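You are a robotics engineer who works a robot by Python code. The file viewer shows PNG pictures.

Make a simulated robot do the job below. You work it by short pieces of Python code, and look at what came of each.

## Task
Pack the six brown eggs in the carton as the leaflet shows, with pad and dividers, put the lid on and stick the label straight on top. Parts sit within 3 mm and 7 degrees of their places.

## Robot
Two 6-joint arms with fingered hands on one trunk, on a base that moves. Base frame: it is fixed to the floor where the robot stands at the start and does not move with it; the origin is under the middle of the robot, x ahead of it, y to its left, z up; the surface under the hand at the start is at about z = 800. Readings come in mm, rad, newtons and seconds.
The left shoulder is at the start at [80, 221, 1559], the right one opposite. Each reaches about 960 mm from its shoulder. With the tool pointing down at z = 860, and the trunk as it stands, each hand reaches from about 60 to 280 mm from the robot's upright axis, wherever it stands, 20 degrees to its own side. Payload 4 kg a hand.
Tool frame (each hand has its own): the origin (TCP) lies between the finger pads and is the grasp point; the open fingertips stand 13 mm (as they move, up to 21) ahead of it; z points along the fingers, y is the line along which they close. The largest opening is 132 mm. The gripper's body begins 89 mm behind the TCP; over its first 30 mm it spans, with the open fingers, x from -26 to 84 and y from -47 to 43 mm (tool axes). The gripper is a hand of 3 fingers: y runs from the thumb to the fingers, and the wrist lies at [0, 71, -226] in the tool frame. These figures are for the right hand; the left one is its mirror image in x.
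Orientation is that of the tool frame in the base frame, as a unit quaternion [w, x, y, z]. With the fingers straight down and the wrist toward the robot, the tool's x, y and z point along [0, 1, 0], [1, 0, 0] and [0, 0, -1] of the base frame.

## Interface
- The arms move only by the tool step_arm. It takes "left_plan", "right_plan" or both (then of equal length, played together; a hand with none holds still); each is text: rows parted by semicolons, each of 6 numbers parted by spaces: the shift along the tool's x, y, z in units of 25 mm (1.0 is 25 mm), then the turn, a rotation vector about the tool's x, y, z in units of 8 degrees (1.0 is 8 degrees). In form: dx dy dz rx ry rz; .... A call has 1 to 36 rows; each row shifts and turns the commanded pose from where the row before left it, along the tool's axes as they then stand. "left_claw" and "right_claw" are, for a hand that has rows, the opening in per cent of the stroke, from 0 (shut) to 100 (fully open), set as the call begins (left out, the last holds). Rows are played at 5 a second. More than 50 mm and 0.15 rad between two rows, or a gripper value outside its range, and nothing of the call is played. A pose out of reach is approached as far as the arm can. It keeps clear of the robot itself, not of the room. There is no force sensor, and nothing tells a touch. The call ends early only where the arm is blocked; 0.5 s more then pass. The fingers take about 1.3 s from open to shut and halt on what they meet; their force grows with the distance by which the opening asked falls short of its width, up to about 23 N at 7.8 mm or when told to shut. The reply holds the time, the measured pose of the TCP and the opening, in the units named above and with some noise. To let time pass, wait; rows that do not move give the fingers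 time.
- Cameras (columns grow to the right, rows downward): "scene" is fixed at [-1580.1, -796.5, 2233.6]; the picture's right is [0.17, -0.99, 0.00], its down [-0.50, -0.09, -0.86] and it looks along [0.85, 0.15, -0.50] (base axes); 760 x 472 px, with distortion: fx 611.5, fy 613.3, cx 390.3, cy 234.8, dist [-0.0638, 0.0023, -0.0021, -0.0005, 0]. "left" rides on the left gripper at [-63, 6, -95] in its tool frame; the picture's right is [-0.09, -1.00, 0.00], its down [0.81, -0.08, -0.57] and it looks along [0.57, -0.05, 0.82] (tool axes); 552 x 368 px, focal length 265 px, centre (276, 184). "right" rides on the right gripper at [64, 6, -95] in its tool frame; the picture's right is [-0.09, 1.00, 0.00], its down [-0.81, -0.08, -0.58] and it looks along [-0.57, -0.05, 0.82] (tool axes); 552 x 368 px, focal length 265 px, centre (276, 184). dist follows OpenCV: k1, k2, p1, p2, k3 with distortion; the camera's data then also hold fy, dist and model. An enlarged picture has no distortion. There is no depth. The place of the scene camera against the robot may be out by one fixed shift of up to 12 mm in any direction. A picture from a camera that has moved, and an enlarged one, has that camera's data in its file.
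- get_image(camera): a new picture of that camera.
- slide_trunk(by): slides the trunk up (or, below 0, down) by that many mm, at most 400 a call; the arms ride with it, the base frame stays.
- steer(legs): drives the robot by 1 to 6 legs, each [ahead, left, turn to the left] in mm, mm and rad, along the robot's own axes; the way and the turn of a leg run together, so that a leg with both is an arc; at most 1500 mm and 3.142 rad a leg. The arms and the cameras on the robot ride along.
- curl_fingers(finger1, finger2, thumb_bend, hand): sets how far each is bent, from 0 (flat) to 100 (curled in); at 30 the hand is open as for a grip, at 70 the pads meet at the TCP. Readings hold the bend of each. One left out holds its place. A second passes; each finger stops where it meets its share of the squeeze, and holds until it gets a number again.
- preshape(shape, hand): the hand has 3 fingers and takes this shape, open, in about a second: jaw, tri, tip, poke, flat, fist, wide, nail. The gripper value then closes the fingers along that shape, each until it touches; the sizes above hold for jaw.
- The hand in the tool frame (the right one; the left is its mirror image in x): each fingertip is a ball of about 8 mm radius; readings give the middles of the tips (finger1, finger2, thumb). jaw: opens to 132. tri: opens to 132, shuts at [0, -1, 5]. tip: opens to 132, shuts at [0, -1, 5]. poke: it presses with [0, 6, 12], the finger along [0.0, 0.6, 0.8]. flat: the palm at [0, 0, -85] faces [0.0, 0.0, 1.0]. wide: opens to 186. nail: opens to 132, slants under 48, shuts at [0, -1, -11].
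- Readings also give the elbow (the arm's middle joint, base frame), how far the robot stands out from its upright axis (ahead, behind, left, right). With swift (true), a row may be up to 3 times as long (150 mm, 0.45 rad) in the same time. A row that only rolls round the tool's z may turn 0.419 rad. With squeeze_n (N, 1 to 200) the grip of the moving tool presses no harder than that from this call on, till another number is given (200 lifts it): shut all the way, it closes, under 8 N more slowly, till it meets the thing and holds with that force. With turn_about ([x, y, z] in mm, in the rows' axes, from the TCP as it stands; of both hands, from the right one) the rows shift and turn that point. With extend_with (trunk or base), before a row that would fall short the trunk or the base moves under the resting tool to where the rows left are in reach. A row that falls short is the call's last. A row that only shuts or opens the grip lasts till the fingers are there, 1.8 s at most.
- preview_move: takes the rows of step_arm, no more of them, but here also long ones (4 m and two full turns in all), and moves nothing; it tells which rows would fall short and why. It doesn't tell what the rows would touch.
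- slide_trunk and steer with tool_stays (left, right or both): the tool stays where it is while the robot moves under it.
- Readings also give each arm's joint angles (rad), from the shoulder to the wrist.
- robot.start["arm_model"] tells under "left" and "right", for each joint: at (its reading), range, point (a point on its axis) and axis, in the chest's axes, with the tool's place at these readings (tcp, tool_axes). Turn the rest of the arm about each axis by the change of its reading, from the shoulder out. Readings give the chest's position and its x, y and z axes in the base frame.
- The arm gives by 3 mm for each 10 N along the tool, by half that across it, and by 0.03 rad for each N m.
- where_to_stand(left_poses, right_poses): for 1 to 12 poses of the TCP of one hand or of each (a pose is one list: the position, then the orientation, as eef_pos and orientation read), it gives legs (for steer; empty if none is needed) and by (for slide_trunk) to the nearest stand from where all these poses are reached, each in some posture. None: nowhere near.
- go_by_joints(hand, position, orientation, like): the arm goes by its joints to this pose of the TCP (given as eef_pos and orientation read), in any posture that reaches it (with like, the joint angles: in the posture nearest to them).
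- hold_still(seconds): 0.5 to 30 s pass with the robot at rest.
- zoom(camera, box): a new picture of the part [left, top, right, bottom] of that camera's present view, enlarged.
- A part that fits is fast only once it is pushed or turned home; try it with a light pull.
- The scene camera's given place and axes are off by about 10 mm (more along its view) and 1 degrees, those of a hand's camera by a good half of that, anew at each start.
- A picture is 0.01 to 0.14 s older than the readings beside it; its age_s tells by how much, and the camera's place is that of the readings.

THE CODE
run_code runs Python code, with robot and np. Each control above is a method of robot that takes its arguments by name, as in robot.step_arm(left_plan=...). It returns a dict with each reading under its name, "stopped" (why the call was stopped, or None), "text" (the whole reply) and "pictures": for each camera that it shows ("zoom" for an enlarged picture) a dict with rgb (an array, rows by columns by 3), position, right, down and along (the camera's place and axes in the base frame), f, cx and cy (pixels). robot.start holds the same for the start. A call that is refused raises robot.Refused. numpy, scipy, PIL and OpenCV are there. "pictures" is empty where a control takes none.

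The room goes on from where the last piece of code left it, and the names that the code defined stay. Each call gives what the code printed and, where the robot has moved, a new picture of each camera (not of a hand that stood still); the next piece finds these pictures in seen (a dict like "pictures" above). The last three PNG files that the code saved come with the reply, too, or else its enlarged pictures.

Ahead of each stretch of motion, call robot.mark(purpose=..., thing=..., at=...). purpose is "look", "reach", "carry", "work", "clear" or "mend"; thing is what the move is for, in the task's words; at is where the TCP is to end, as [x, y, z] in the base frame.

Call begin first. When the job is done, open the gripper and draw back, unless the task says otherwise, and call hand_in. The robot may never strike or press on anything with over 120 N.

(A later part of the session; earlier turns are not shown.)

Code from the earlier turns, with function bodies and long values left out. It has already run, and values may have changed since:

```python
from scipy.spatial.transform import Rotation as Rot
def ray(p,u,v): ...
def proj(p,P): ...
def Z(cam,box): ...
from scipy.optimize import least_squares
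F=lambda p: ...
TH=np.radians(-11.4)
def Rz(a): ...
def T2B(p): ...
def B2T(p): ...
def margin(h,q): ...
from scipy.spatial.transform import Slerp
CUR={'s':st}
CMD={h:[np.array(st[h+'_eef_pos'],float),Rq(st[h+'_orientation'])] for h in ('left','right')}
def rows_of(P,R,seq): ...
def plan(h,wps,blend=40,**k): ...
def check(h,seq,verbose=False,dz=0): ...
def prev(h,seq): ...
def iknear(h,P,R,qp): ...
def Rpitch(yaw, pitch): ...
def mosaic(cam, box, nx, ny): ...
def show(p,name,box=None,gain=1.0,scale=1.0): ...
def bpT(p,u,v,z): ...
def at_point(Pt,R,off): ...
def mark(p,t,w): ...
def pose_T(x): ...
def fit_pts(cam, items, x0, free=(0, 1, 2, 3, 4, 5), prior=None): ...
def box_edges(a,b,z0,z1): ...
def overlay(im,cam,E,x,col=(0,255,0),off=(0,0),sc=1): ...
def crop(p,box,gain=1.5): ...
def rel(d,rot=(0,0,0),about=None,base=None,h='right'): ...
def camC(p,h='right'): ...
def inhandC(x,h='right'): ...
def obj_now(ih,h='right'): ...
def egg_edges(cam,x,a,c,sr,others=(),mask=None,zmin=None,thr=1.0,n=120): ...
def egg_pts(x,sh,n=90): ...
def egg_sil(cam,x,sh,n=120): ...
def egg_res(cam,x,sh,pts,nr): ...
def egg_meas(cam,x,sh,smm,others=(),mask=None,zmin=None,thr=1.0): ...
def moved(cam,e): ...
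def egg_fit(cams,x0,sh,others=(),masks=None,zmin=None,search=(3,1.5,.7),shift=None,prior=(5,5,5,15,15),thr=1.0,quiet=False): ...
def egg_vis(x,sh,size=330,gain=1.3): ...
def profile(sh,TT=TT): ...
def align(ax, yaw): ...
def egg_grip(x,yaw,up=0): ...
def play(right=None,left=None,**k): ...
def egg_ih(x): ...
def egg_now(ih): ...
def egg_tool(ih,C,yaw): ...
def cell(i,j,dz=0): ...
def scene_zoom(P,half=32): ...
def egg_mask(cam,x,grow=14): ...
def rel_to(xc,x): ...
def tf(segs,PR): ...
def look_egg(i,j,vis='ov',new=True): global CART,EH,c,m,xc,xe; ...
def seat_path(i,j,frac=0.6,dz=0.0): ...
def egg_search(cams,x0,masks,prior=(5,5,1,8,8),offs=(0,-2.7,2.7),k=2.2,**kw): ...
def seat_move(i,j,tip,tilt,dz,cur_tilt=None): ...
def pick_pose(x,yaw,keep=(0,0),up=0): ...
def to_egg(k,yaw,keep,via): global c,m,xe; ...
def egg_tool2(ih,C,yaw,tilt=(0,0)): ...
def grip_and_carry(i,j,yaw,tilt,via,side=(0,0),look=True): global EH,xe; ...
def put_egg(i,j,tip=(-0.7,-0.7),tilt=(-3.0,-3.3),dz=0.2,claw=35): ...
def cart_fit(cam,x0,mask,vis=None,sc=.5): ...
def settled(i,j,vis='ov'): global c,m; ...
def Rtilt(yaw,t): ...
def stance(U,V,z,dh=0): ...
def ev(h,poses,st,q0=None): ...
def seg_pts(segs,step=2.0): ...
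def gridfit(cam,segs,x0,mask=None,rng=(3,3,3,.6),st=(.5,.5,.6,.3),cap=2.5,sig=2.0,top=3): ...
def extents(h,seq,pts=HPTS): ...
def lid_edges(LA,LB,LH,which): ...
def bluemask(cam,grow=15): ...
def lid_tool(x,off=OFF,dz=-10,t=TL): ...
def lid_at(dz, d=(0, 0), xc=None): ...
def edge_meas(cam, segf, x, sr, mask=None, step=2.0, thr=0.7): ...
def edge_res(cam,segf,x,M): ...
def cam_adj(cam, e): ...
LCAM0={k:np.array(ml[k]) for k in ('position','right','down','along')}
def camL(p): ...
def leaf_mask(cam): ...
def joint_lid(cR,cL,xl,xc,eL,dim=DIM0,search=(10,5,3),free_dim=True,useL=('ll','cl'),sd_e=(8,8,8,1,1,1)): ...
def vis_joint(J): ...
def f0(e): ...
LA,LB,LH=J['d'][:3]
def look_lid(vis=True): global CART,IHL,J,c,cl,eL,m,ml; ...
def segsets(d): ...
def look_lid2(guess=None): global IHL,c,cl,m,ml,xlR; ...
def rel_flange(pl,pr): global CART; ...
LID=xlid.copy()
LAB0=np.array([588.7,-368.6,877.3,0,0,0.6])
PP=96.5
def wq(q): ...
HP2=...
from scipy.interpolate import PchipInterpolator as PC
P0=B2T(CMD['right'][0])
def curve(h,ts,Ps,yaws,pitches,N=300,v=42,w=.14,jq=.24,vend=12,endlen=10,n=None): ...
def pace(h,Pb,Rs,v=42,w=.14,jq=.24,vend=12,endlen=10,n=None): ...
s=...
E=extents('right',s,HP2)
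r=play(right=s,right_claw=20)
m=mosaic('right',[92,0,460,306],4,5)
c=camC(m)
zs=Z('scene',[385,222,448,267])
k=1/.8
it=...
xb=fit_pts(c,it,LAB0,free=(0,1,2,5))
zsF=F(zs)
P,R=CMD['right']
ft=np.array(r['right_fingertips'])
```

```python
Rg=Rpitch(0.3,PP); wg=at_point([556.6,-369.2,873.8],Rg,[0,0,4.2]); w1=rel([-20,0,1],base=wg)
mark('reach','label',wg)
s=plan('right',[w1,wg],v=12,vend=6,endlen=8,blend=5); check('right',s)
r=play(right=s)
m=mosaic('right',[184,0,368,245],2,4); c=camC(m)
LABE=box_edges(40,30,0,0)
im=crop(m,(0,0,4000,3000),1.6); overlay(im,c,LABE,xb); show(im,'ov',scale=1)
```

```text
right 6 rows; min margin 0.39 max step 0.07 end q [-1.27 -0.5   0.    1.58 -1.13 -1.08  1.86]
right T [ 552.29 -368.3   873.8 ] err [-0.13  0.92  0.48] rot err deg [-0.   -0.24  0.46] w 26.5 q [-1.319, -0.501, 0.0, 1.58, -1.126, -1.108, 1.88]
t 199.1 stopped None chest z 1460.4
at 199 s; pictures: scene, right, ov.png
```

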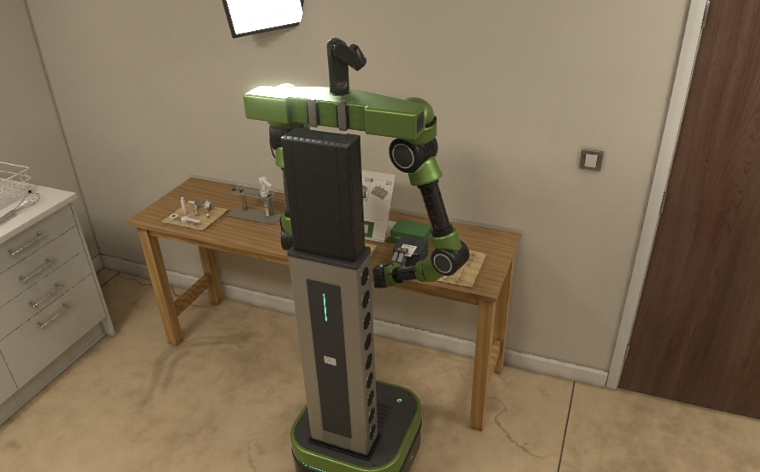

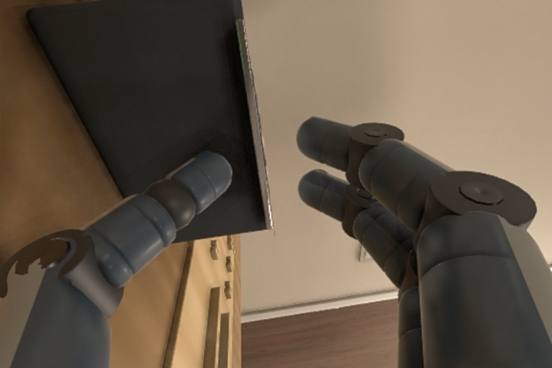

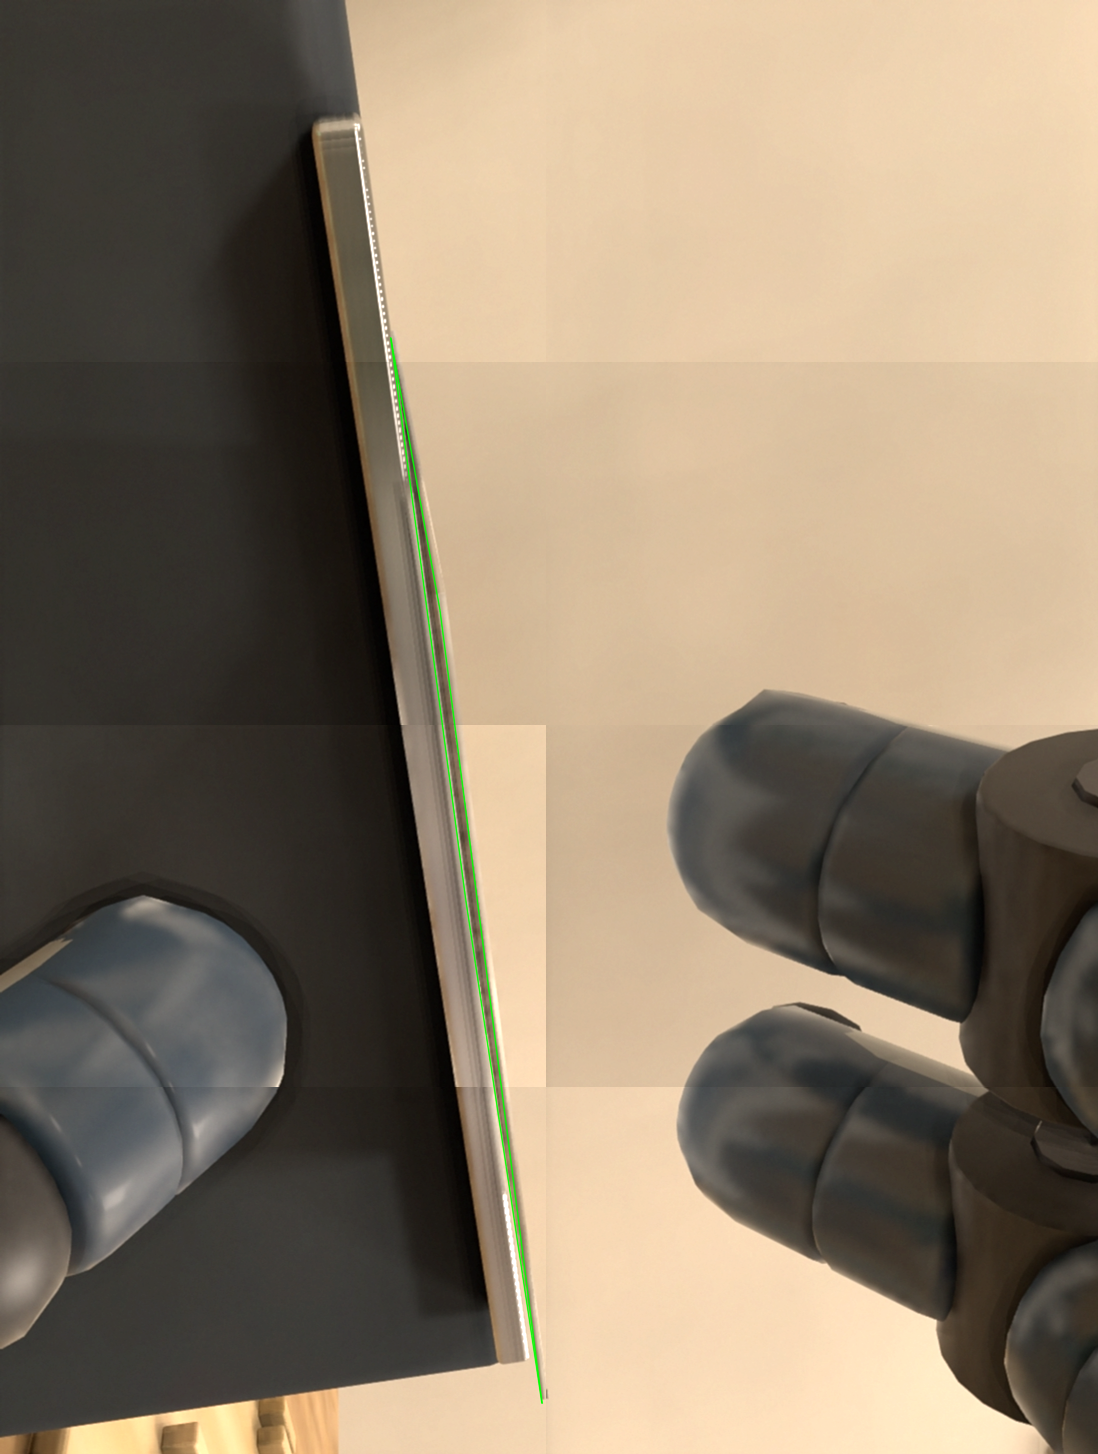

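```python
r=play(right=[tuple(CMD['right'])],right_claw=0,squeeze_n=10,quiet=True); print(r['right_gripper_width'],r['right_fingertips'])
IHB=inhandC(xb+[0,0,0.3,0,0,0])
mark('carry','label',T2B([784.5,-346,900]))
r=play(right=[rel([-0.5,0,2.5]),rel([-1,0,8]),rel([-1,0,15])]); print(r['right_fingertips'])
m=mosaic('right',[184,0,368,245],2,4); c=camC(m)
im=crop(m,(0,0,4000,3000),1.6); overlay(im,c,LABE,obj_now(IHB)); show(im,'ov',scale=1)
zs=Z('scene',[385,222,448,267]); show(crop(zs,(0,0,2000,2000),1.3),'s1',scale=2)
```

```text
0.0 [[12.2, 7.0, 6.4], [-12.0, 6.3, 3.9], [-0.2, -6.3, 4.0]]
right T [ 551.65 -369.15  889.1 ] err [0.22 0.08 0.78] rot err deg [-0.01  0.1  -0.11] w 0.0 q [-1.33, -0.52, 0.0, 1.641, -1.101, -1.14, 1.843]
t 203.0 stopped None chest z 1460.4
[[12.2, 7.0, 6.4], [-12.0, 6.3, 3.9], [-0.2, -6.3, 4.0]]
at 203 s; pictures: scene, right, ov.png, s1.png
```

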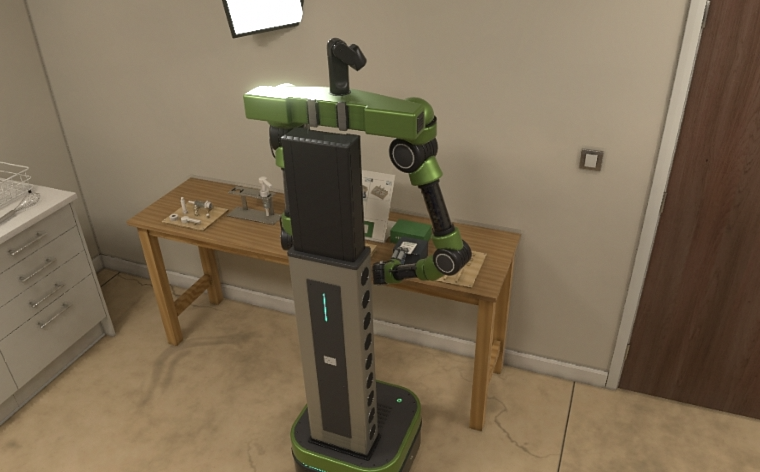

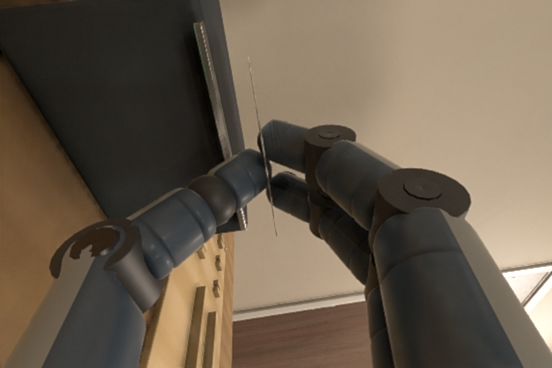

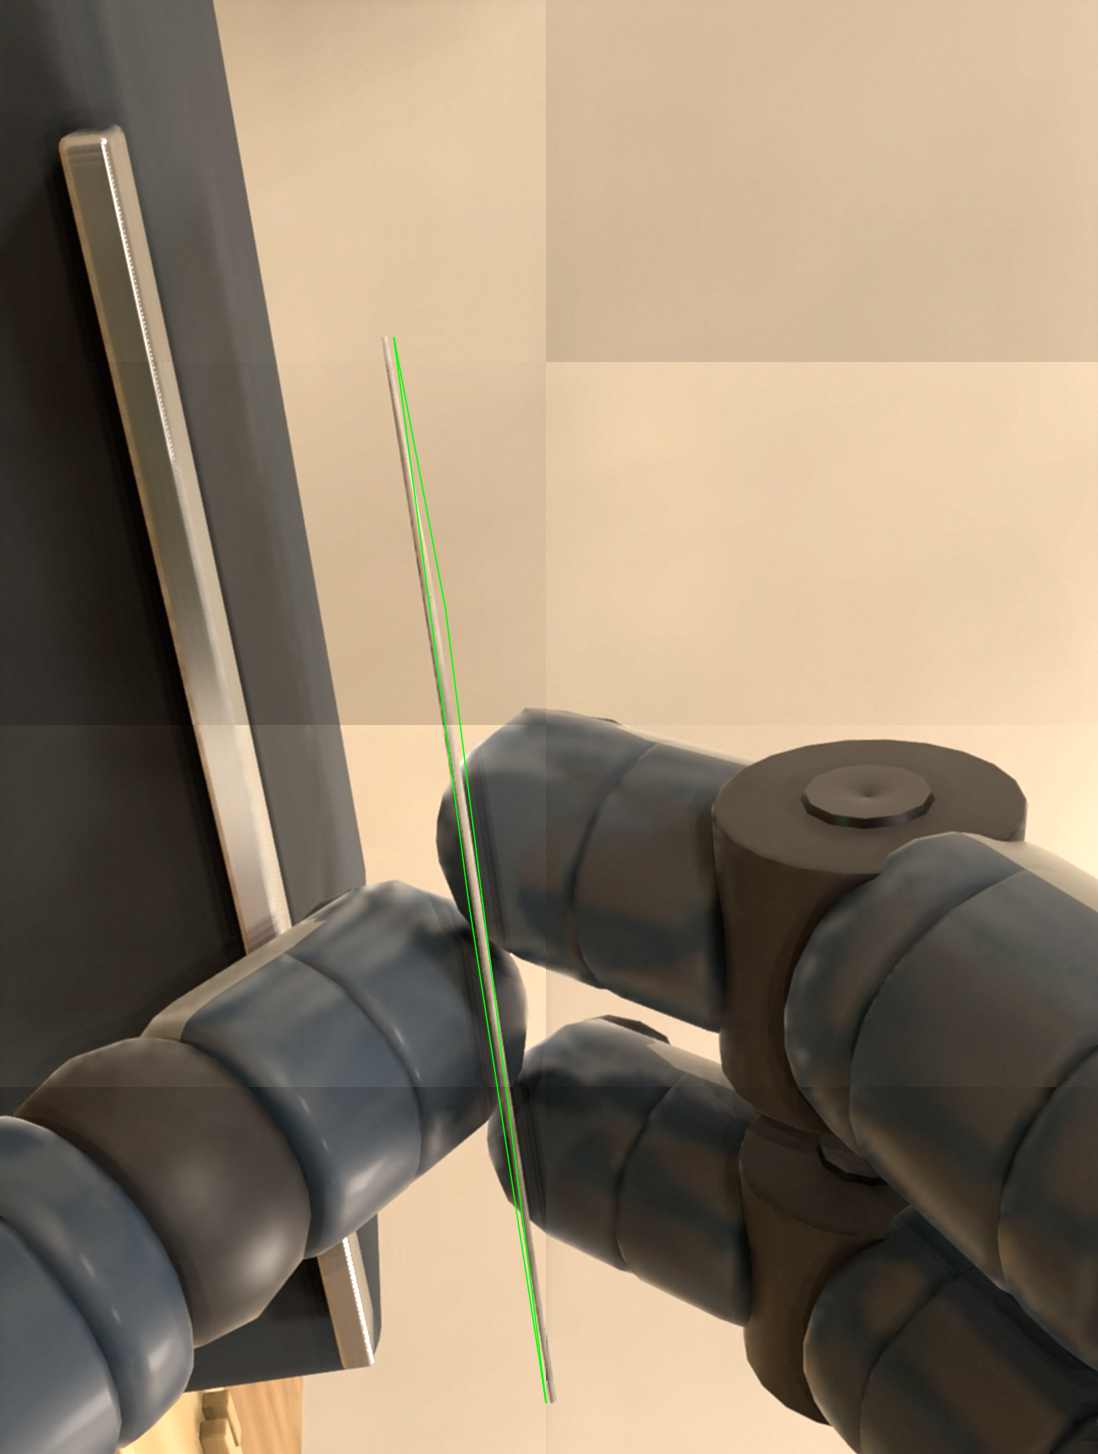

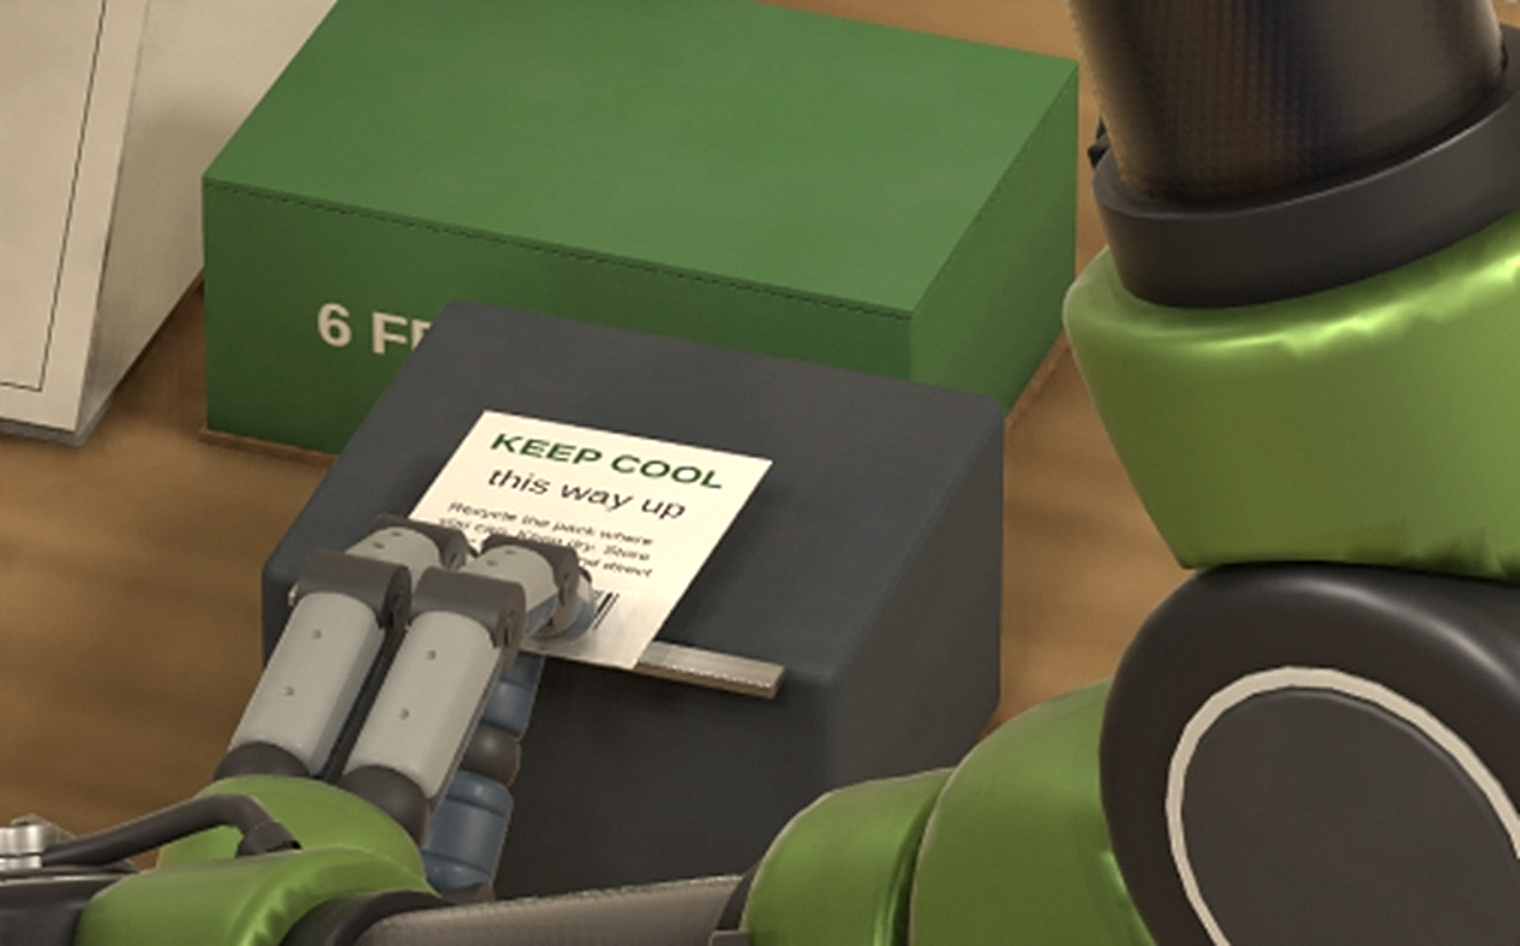

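```python
def lab_pose(th,gap,du=0,dv=0,lid=None):
    lid=LID if lid is None else lid; Pl,Rl=pose_T(lid); R=Rl@Rot.from_rotvec([0,np.radians(th),0]).as_matrix()
    E=Pl+Rl@np.array([40+dv,-du,gap+0.5]); return E-R@np.array([40.,0,0]),R
def tool_PR(ih,PR_): P,R=PR_; Rt=R@ih[1].T; return (P-Rt@ih[0],Rt)
THL=28
wD=tool_PR(IHB,lab_pose(THL,8)); PD=B2T(wD[0]); print(PD, np.degrees(Rot.from_matrix(Rpitch(90,PP-THL).T@wD[1]).as_rotvec()))
P0=B2T(CMD['right'][0])
def fin(seq,w):
    n=len(seq); e=(Rot.from_matrix(w[1])*Rot.from_matrix(seq[-1][1]).inv()).as_rotvec(); dP=w[0]-seq[-1][0]
    return [(P+dP*(k+1)/n,Rot.from_rotvec(e*(k+1)/n).as_matrix()@R) for k,(P,R) in enumerate(seq)]
sR=fin(curve('right',[0,.2,.5,.8,1],[P0,[556,-371,932],[670,-385,952],[770,-358,940],PD],[0.3,5,45,82,90],[PP,89,76,69.5,PP-THL],v=36,w=.13,vend=10,endlen=10),wD)
check('right',sR); print(extents('right',sR,HP2).round())
TIPL=np.array([0,-16,4.])
wLh=at_point([768,-268,925],Rpitch(-40,40),TIPL)
sL=plan('left',[wLh],v=30,w=.1,n=len(sR),vend=10,endlen=10); check('left',sL); print(len(sL),len(sR)); print(extents('left',sL,HP2).round()[[0,len(sL)//2,-1]])
def cloud(h,P,R):
    X=np.r_[HP2,[[0,71,-226],[0,35,-170],[0,0,0]]]*([1,1,1] if h=='right' else [-1,1,1]); return P+X@R.T
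print([int(np.linalg.norm(cloud('right',*a)[:,None]-cloud('left',*b)[None],axis=2).min()) for a,b in zip(sR,sL)])
# left camera mount, from its present data
PL,RL=CMD['left']; LMP=RL.T@(LCAM0['position']-PL); LMR=RL.T@np.array([LCAM0[k] for k in ('right','down','along')]).T; print(LMP)
def lcam_at(w,p=None):
    o=dict(p) if p is not None else dict(f=265,cx=276,cy=184); A=w[1]@LMR; o.update(position=w[0]+w[1]@LMP,right=A[:,0],down=A[:,1],along=A[:,2]); return o
cc=lcam_at(wLh); Pb,Rb=lab_pose(THL,8); Pl,Rl=pose_T(LID)
print('label',[proj(cc,Pb+Rb@np.array([i*40,j*30,0.])).round() for i in (1,-1) for j in (1,-1)])
print('lid',[proj(cc,Pl+Rl@np.array([i*LA,j*LB,0.])).round() for i in (1,-1) for j in (1,-1)])
print('thumb',proj(cc,wLh[0]+wLh[1]@TIPL))
```

```text
[ 784.35 -343.86  909.26] [-0.   -0.1   0.05]
right 22 rows; min margin 0.42 max step 0.23 end q [ 0.06  0.35  0.    1.14  0.5  -1.52 -1.65]
[[ 552. -369.  902.  410. -393.  839.  567. -280.  958.  321. -372.  955.]
 [ 554. -370.  925.  414. -400.  864.  568. -285.  984.  327. -383.  992.]
 [ 560. -372.  936.  419. -411.  878.  576. -292.  998.  339. -399. 1016.]
 [ 569. -373.  939.  426. -421.  882.  587. -299. 1002.  352. -413. 1026.]
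 [ 576. -375.  941.  433. -428.  885.  596. -304. 1005.  363. -424. 1032.]
 [ 583. -376.  943.  440. -435.  888.  603. -309. 1007.  373. -433. 1036.]
 [ 589. -377.  944.  446. -441.  889.  611. -314. 1009.  383. -442. 1040.]
 [ 595. -378.  945.  450. -447.  891.  618. -318. 1012.  393. -450. 1044.]
 [ 603. -379.  946.  456. -453.  893.  626. -324. 1015.  405. -459. 1048.]
 [ 612. -380.  948.  463. -461.  895.  637. -330. 1018.  420. -470. 1053.]
 [ 625. -382.  949.  474. -472.  898.  651. -339. 1023.  442. -485. 1059.]
 [ 644. -384.  951.  492. -486.  901.  672. -353. 1028.  477. -505. 1067.]
 [ 665. -385.  952.  514. -500.  904.  694. -356. 1033.  516. -523. 1074.]
 [ 684. -384.  952.  537. -510.  906.  714. -355. 1036.  556. -537. 1079.]
 [ 704. -381.  951.  563. -515.  906.  734. -352. 1038.  598. -546. 1083.]
 [ 724. -376.  949.  591. -517.  906.  753. -347. 1039.  641. -550. 1086.]
 [ 744. -370.  947.  620. -515.  904.  772. -342. 1039.  684. -550. 1087.]
 [ 763. -362.  943.  651. -509.  902.  789. -336. 1037.  726. -546. 1087.]
 [ 777. -353.  933.  678. -500.  893.  801. -329. 1029.  763. -538. 1080.]
 [ 783. -348.  920.  690. -494.  881.  805. -324. 1017.  779. -532. 1069.]
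 [ 784. -345.  913.  694. -491.  874.  806. -322. 1010.  783. -529. 1062.]
 [ 784. -344.  909.  694. -490.  870.  806. -321. 1006.  784. -528. 1058.]]
left 22 rows; min margin 0.15 max step 0.06 end q [-0.35  0.21  0.    1.63 -0.   -1.84 -0.35]
22 22
[[ 623. -132. 1009.  488. -166.  975.  655.    3. 1122.  545.    6. 1185.]
 [ 720. -223.  964.  584. -260.  932.  758. -110. 1095.  644. -135. 1170.]
 [ 775. -274.  938.  644. -325.  909.  814. -177. 1076.  706. -216. 1157.]]
[200, 190, 182, 177, 170, 163, 157, 152, 146, 140, 129, 118, 108, 98, 88, 75, 59, 46, 32, 26, 27, 27]
[-64.48   4.07 -96.64]
label [array([373., 122.]), array([295., 153.]), array([272., -16.]), array([207.,  62.])]
lid [array([449., 170.]), array([300., 201.]), array([ 330., -154.]), array([214.,  12.])]
thumb [307.35 175.73]
at 203 s; pictures: none, as the robot has not moved
```

```python
for tip,yaw,p in [([745,-255,925],-45,42),([735,-250,925],-50,45),([725,-245,930],-50,45),([740,-260,935],-55,42),([715,-250,935],-50,48)]:
    w_=at_point(tip,Rpitch(yaw,p),TIPL); cc=lcam_at(w_)
    print(tip,yaw,p,'cam',B2T(cc['position']).round(),'label',[proj(cc,Pb+Rb@np.array([i*40,j*30,0.])).round().tolist() for i in (1,-1) for j in (1,-1)],'lid',[proj(cc,Pl+Rl@np.array([i*LA,j*LB,0.])).round().tolist() for i in (1,-1) for j in (1,-1)])
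    q=iknear('left',*w_,np.array(CUR['s']['left_joint angles'])); print('  margin',round(margin('left',q),2), extents('left',[w_],HP2).round())
print('fingers',[proj(cc,w_[0]+w_[1]@np.array(f)).round().tolist() for f in ([0,-16,4],[12,16,5],[-12,16,5],[0,-40,-45],[-12,45,-45])])
```

```text
[745, -255, 925] -45 42 cam [ 662. -264. 1013.] label [[331.0, 119.0], [273.0, 154.0], [227.0, 8.0], [187.0, 77.0]] lid [[401.0, 158.0], [284.0, 200.0], [274.0, -104.0], [199.0, 35.0]]
  margin 0.18 [[ 752. -262.  939.  618. -303.  908.  790. -156. 1075.  682. -192. 1154.]]
[735, -250, 925] -50 45 cam [ 649. -248. 1010.] label [[319.0, 124.0], [271.0, 161.0], [217.0, 29.0], [189.0, 93.0]] lid [[387.0, 157.0], [285.0, 206.0], [258.0, -68.0], [204.0, 57.0]]
  margin 0.23 [[ 740. -257.  939.  606. -294.  908.  777. -142. 1072.  670. -173. 1149.]]
[725, -245, 930] -50 45 cam [ 639. -243. 1015.] label [[310.0, 123.0], [266.0, 159.0], [215.0, 35.0], [188.0, 94.0]] lid [[373.0, 155.0], [280.0, 202.0], [253.0, -56.0], [202.0, 59.0]]
  margin 0.21 [[ 730. -252.  944.  596. -289.  913.  767. -137. 1077.  660. -168. 1154.]]
[740, -260, 935] -55 42 cam [ 657. -254. 1023.] label [[336.0, 132.0], [286.0, 173.0], [232.0, 49.0], [202.0, 113.0]] lid [[407.0, 158.0], [302.0, 216.0], [262.0, -43.0], [210.0, 78.0]]
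  margin 0.15 [[ 745. -268.  949.  615. -306.  918.  782. -151. 1085.  689. -187. 1164.]]
[715, -250, 935] -50 48 cam [ 626. -244. 1017.] label [[315.0, 136.0], [274.0, 167.0], [227.0, 54.0], [202.0, 105.0]] lid [[373.0, 168.0], [286.0, 208.0], [266.0, -32.0], [217.0, 70.0]]
  margin 0.25 [[ 720. -256.  950.  583. -293.  918.  756. -139. 1079.  643. -164. 1154.]]
fingers [[307.0, 176.0], [237.0, 190.0], [237.0, 145.0], [400.0, 269.0], [104.0, 221.0]]
at 203 s; pictures: none, as the robot has not moved
```

```python
wLh=at_point([728,-250,935],Rpitch(-50,45),TIPL)
sL=plan('left',[wLh],v=30,w=.1,n=len(sR),vend=10,endlen=10); check('left',sL)
print([int(np.linalg.norm(cloud('right',*a)[:,None]-cloud('left',*b)[None],axis=2).min()) for a,b in zip(sR,sL)][-6:])
pv=robot.preview_move(right_plan='; '.join(rows_of(*CMD['right'],sR)),left_plan='; '.join(rows_of(*CMD['left'],sL))); print(pv['text'][:200])
assert 'every row is in reach' in pv['text']
mark('carry','label',tool_PR(IHB,lab_pose(THL,0)))
r=play(right=sR,left=sL,left_claw=70)
m=mosaic('right',[92,0,368,306],3,5); c=camC(m)
ml=mosaic('left',[138,0,414,245],3,4); cl=lcam_at(CMD['left'],ml)
def x_of(PR_): return np.r_[B2T(PR_[0]),np.degrees(Rot.from_matrix(Rz(-TH)@PR_[1]).as_rotvec())]
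LIDE=box_edges(LA,LB,0,0)
im=crop(m,(0,0,4000,3000),1.6); overlay(im,c,LABE,obj_now(IHB)); overlay(im,c,LIDE,LID,col=(255,255,0)); show(im,'ov',scale=.8)
im=crop(ml,(0,0,4000,3000),1.6); overlay(im,cl,LABE,obj_now(IHB)); overlay(im,cl,LIDE,LID,col=(255,255,0)); show(im,'l1',scale=1)
```

```text
left 22 rows; min margin 0.15 max step 0.05 end q [-0.29  0.07  0.    1.82  0.05 -1.81 -0.58]
[59, 52, 48, 47, 46, 46]
every row is in reach
left fingertips at the last pose, as now bent (base frame): [[683.0, -450.0, 998.0], [704.0, -439.0, 998.0], [643.0, -351.0, 893.0]]
right fingertips at the last pose, as now ben
right T [ 784.32 -342.74  909.5 ] err [-0.03  1.13  0.24] rot err deg [ 0.03 -0.02  0.1 ] w 0.0 q [0.054, 0.332, 0.0, 1.175, 0.497, -1.536, -1.644]
left T [ 730.58 -254.82  948.5 ] err [-2.87  1.68 -0.64] rot err deg [-0.34  0.05  0.03] w 91.2 q [-0.284, 0.042, 0.0, 1.847, 0.058, -1.813, -0.579]
t 207.9 stopped None chest z 1461.9
at 208 s; pictures: scene, right, left, ov.png, l1.png
```

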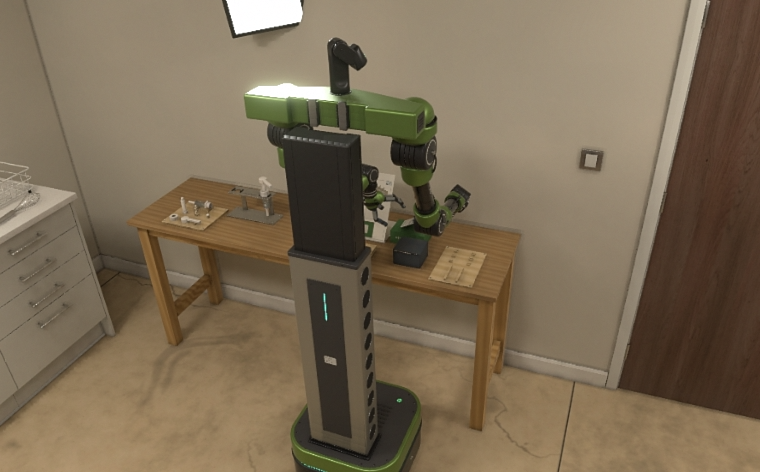

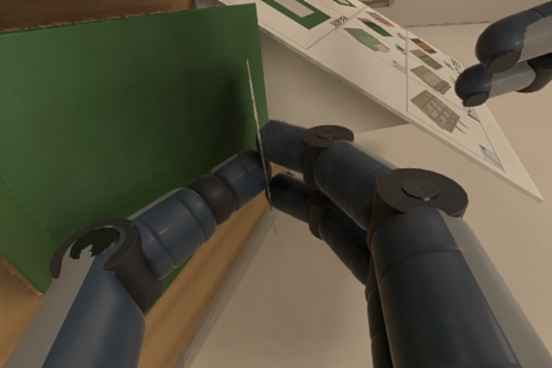

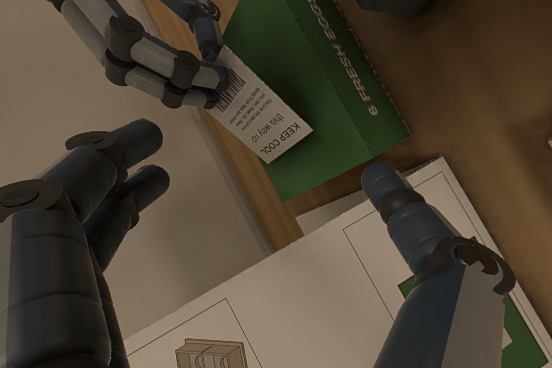

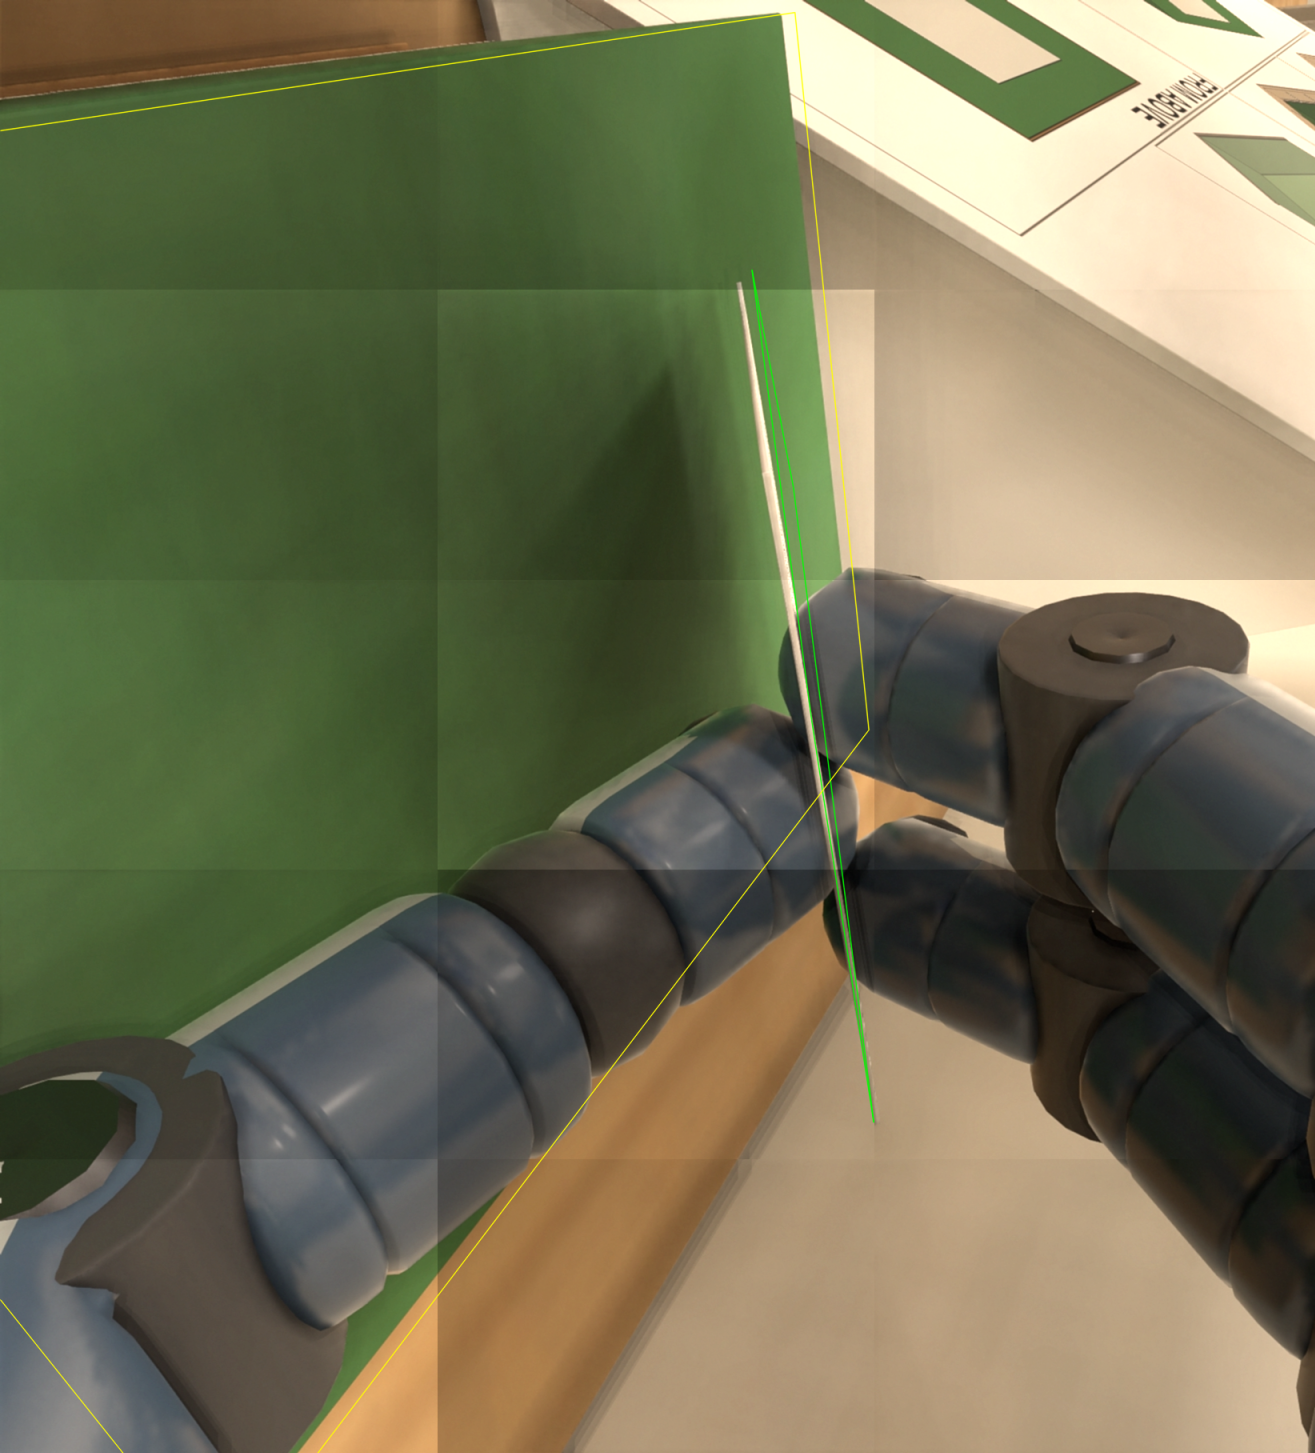

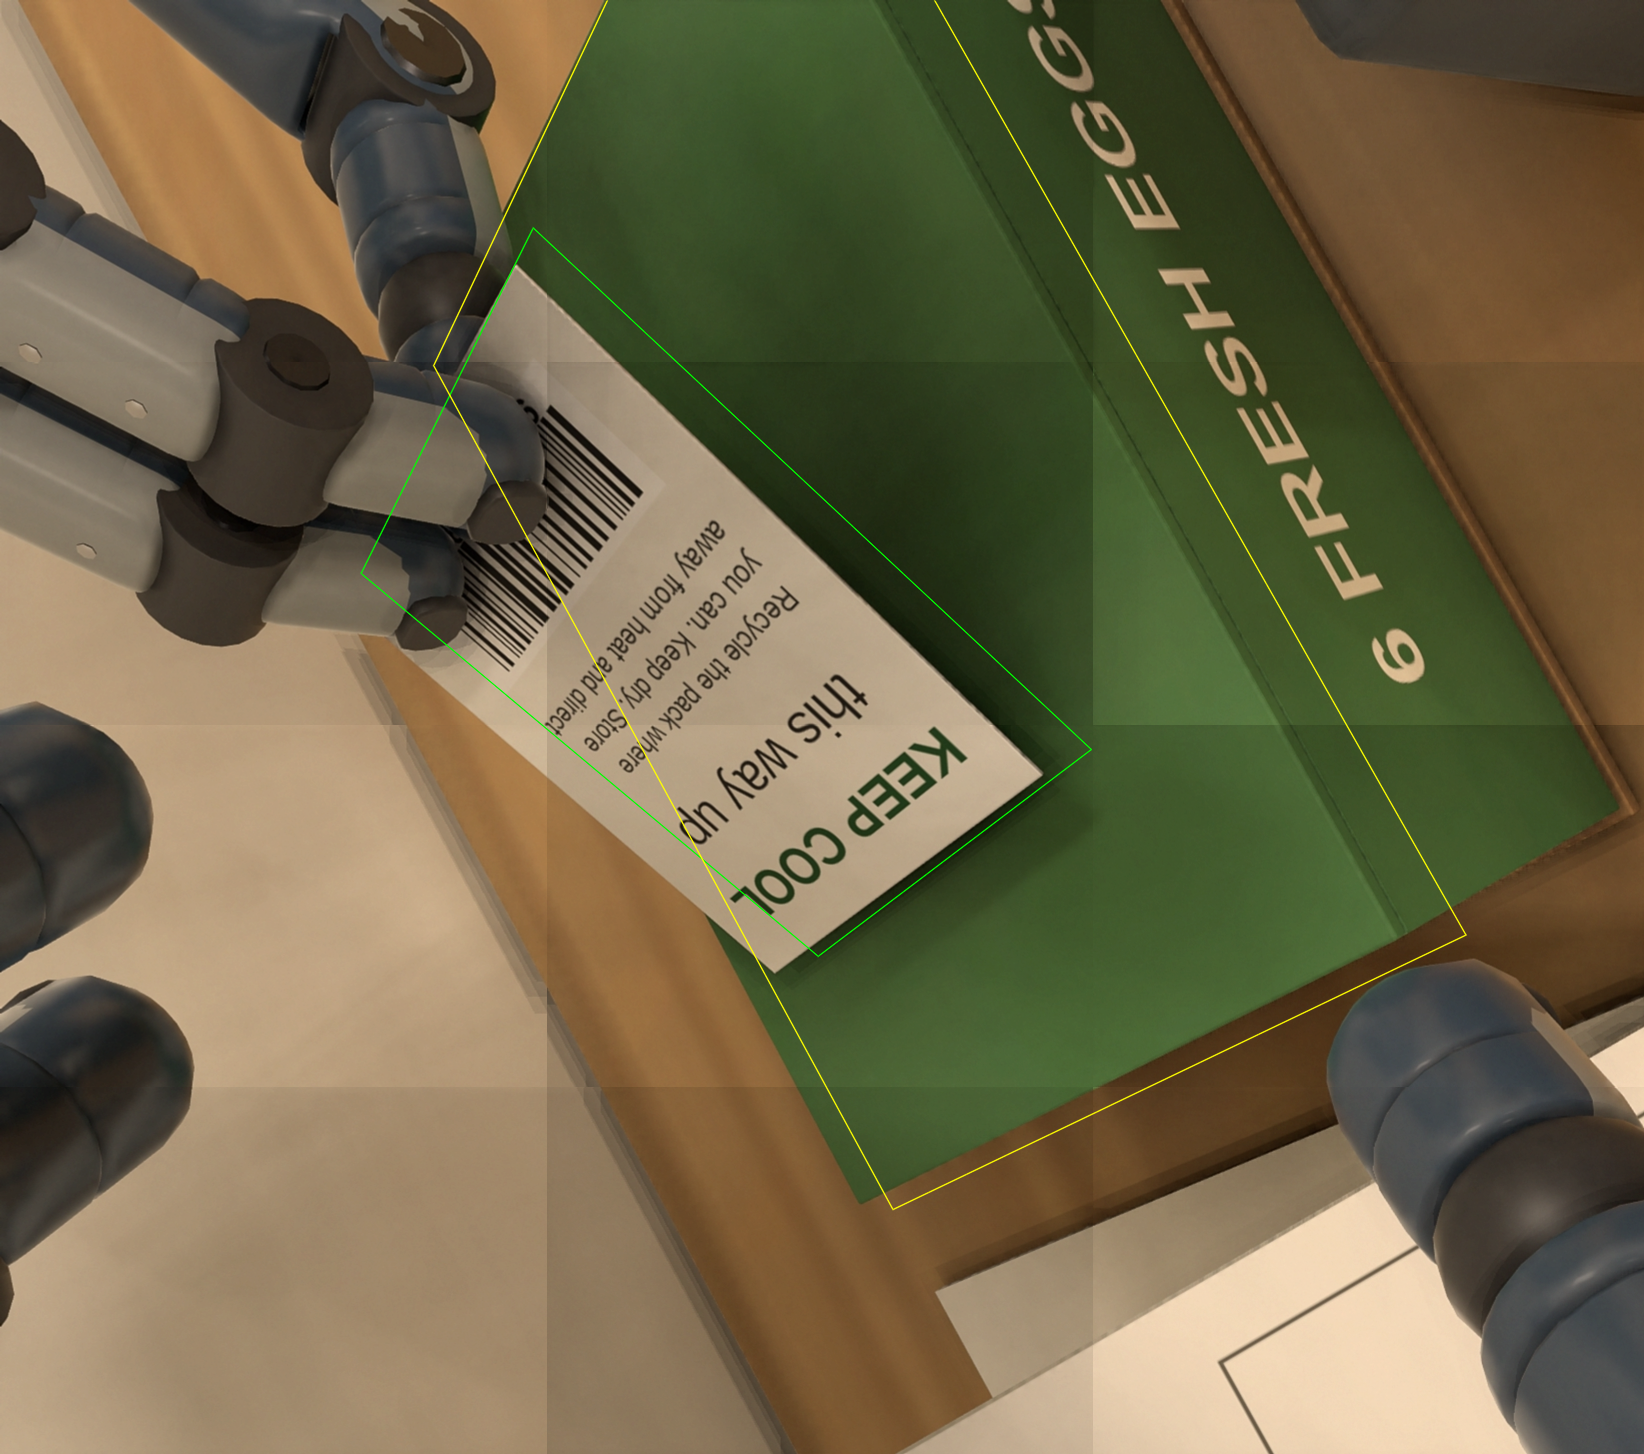

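```python
def res_items(cam,items,x):
    P,R=pose_T(x); r_=[]
    for it in items:
        if it[0]=='p': r_+=list(proj(cam,P+R@np.array(it[1],float))-it[2])
        else:
            a,b=proj(cam,P+R@np.array(it[1],float)),proj(cam,P+R@np.array(it[2],float));n=np.array([b[1]-a[1],a[0]-b[0]]);r_.append(n@(np.array(it[3])-a)/np.linalg.norm(n))
    return np.array(r_)
k=1/.8; A=lambda u,v:np.array([u,v])*k
m0=mosaic('right',[0,0,368,368],4,6); c0=camC(m0)
bL=[('p',(40,30,0),(1042,775)),('p',(40,-30,0),(774,972)),('p',(-40,30,0),(516,265)),('l',(40,-30,0),(-40,-30,0),(400,655)),('l',(-40,30,0),(-40,-30,0),(470,358))]
lL=[('p',(LA,LB,0),(1393,941)),('p',(LA,-LB,0),(861,1203)),('p',(LA,LB,-LH),(1620,805)),('l',(-LA,LB,0),(-LA,-LB,0),(602,5)),('l',(-LA,LB,0),(-LA,-LB,0),(520,178)),('l',(LA,-LB,0),(-LA,-LB,0),(708,917)),('l',(LA,LB,-LH),(-LA,LB,-LH),(1163,0))]
bR=[('p',(40,30,0),A(741,283)),('p',(-40,-30,0),A(876,1122))]
lR=[('p',(LA,LB,0),A(781,14)),('l',(LA,LB,0),(LA,-LB,0),A(841,570)),('l',(LA,-LB,0),(-LA,-LB,0),A(298,1445)),('l',(LA,-LB,0),(-LA,-LB,0),A(415,1190))]
xb0=obj_now(IHB)
def un(y): return y[:6],np.r_[y[6:9],0,0,y[9]],y[10:16],np.r_[0,0,0,y[16:18],0]
def f(y):
    b,l,e,eR=un(y);CL=cam_adj(cl,e);CR=cam_adj(c,eR)
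    return np.r_[res_items(CL,bL,b)/1.5,res_items(CL,lL,l)/1.5,res_items(CR,bR,b)/1.5,res_items(CR,lR,l)/1.5,e/[8,8,8,1.5,1.5,1.5],eR[3:5]/.25,(b-xb0)/[2,2,2,2,2,2]]
so=least_squares(f,np.r_[xb0,LID[[0,1,2,5]],np.zeros(8)]); YJ=so.x; b,l,e,eR=un(YJ); print(so.fun.round(1)); print(b,xb0,l,e,eR)
def lab_in_lid(b,l):
    Pb,Rb=pose_T(b);Pl,Rl=pose_T(l); X=np.array([Rl.T@(Pb+Rb@np.array([i*40,j*30,-.5])-Pl) for i in (1,-1) for j in (1,-1)])
    print('label corners in lid frame (x left, y toward robot)\n',X,'\nfar edge middle',X[:2].mean(0),'yaw %.2f'%np.degrees(np.arctan2(X[1,0]-X[0,0],X[0,1]-X[1,1])),'tilt %.1f'%np.degrees(np.arcsin((X[2:,2].mean()-X[:2,2].mean())/80))); return X
X=lab_in_lid(b,l)
im=crop(m0,(0,0,4000,3000),1.8); overlay(im,cam_adj(c0,eR),LABE,b); overlay(im,cam_adj(c0,eR),LIDE,l,col=(255,255,0)); show(im,'ov',scale=.7)
```

```text
[  0.6  -0.7  -1.8   1.2  -0.4   1.3  -1.2   3.9   3.3  -0.6   1.3  -3.   -2.4   2.6  -1.7  -0.5   2.9  -0.4  -0.4   1.3  -2.2  -3.6   1.1  -4.1
   8.4  21.4 -34.6  -0.7  -0.2  -0.2  -0.1   0.    1.2  -3.   -8.9   2.4   0.8  -0.6  -1.7  -1.3   0.3]
[ 789.24 -309.98  891.89  -25.38   19.42   88.53] [ 784.53 -311.52  893.    -21.92   21.97   87.92] [ 789.21 -316.26  861.89    0.      0.     91.2 ] [-5.42 -1.41 -1.21 -0.19  0.04  1.85] [ 0.    0.    0.   -0.75 -2.23  0.  ]
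label corners in lid frame (x left, y toward robot)
 [[ 41.01  28.77   8.63]
 [ 41.33 -31.12  12.29]
 [-29.25  30.73  46.84]
 [-28.93 -29.15  50.5 ]] 
far edge middle [41.17 -1.17 10.46] yaw 0.30 tilt 28.5
at 208 s; pictures: ov.png
```

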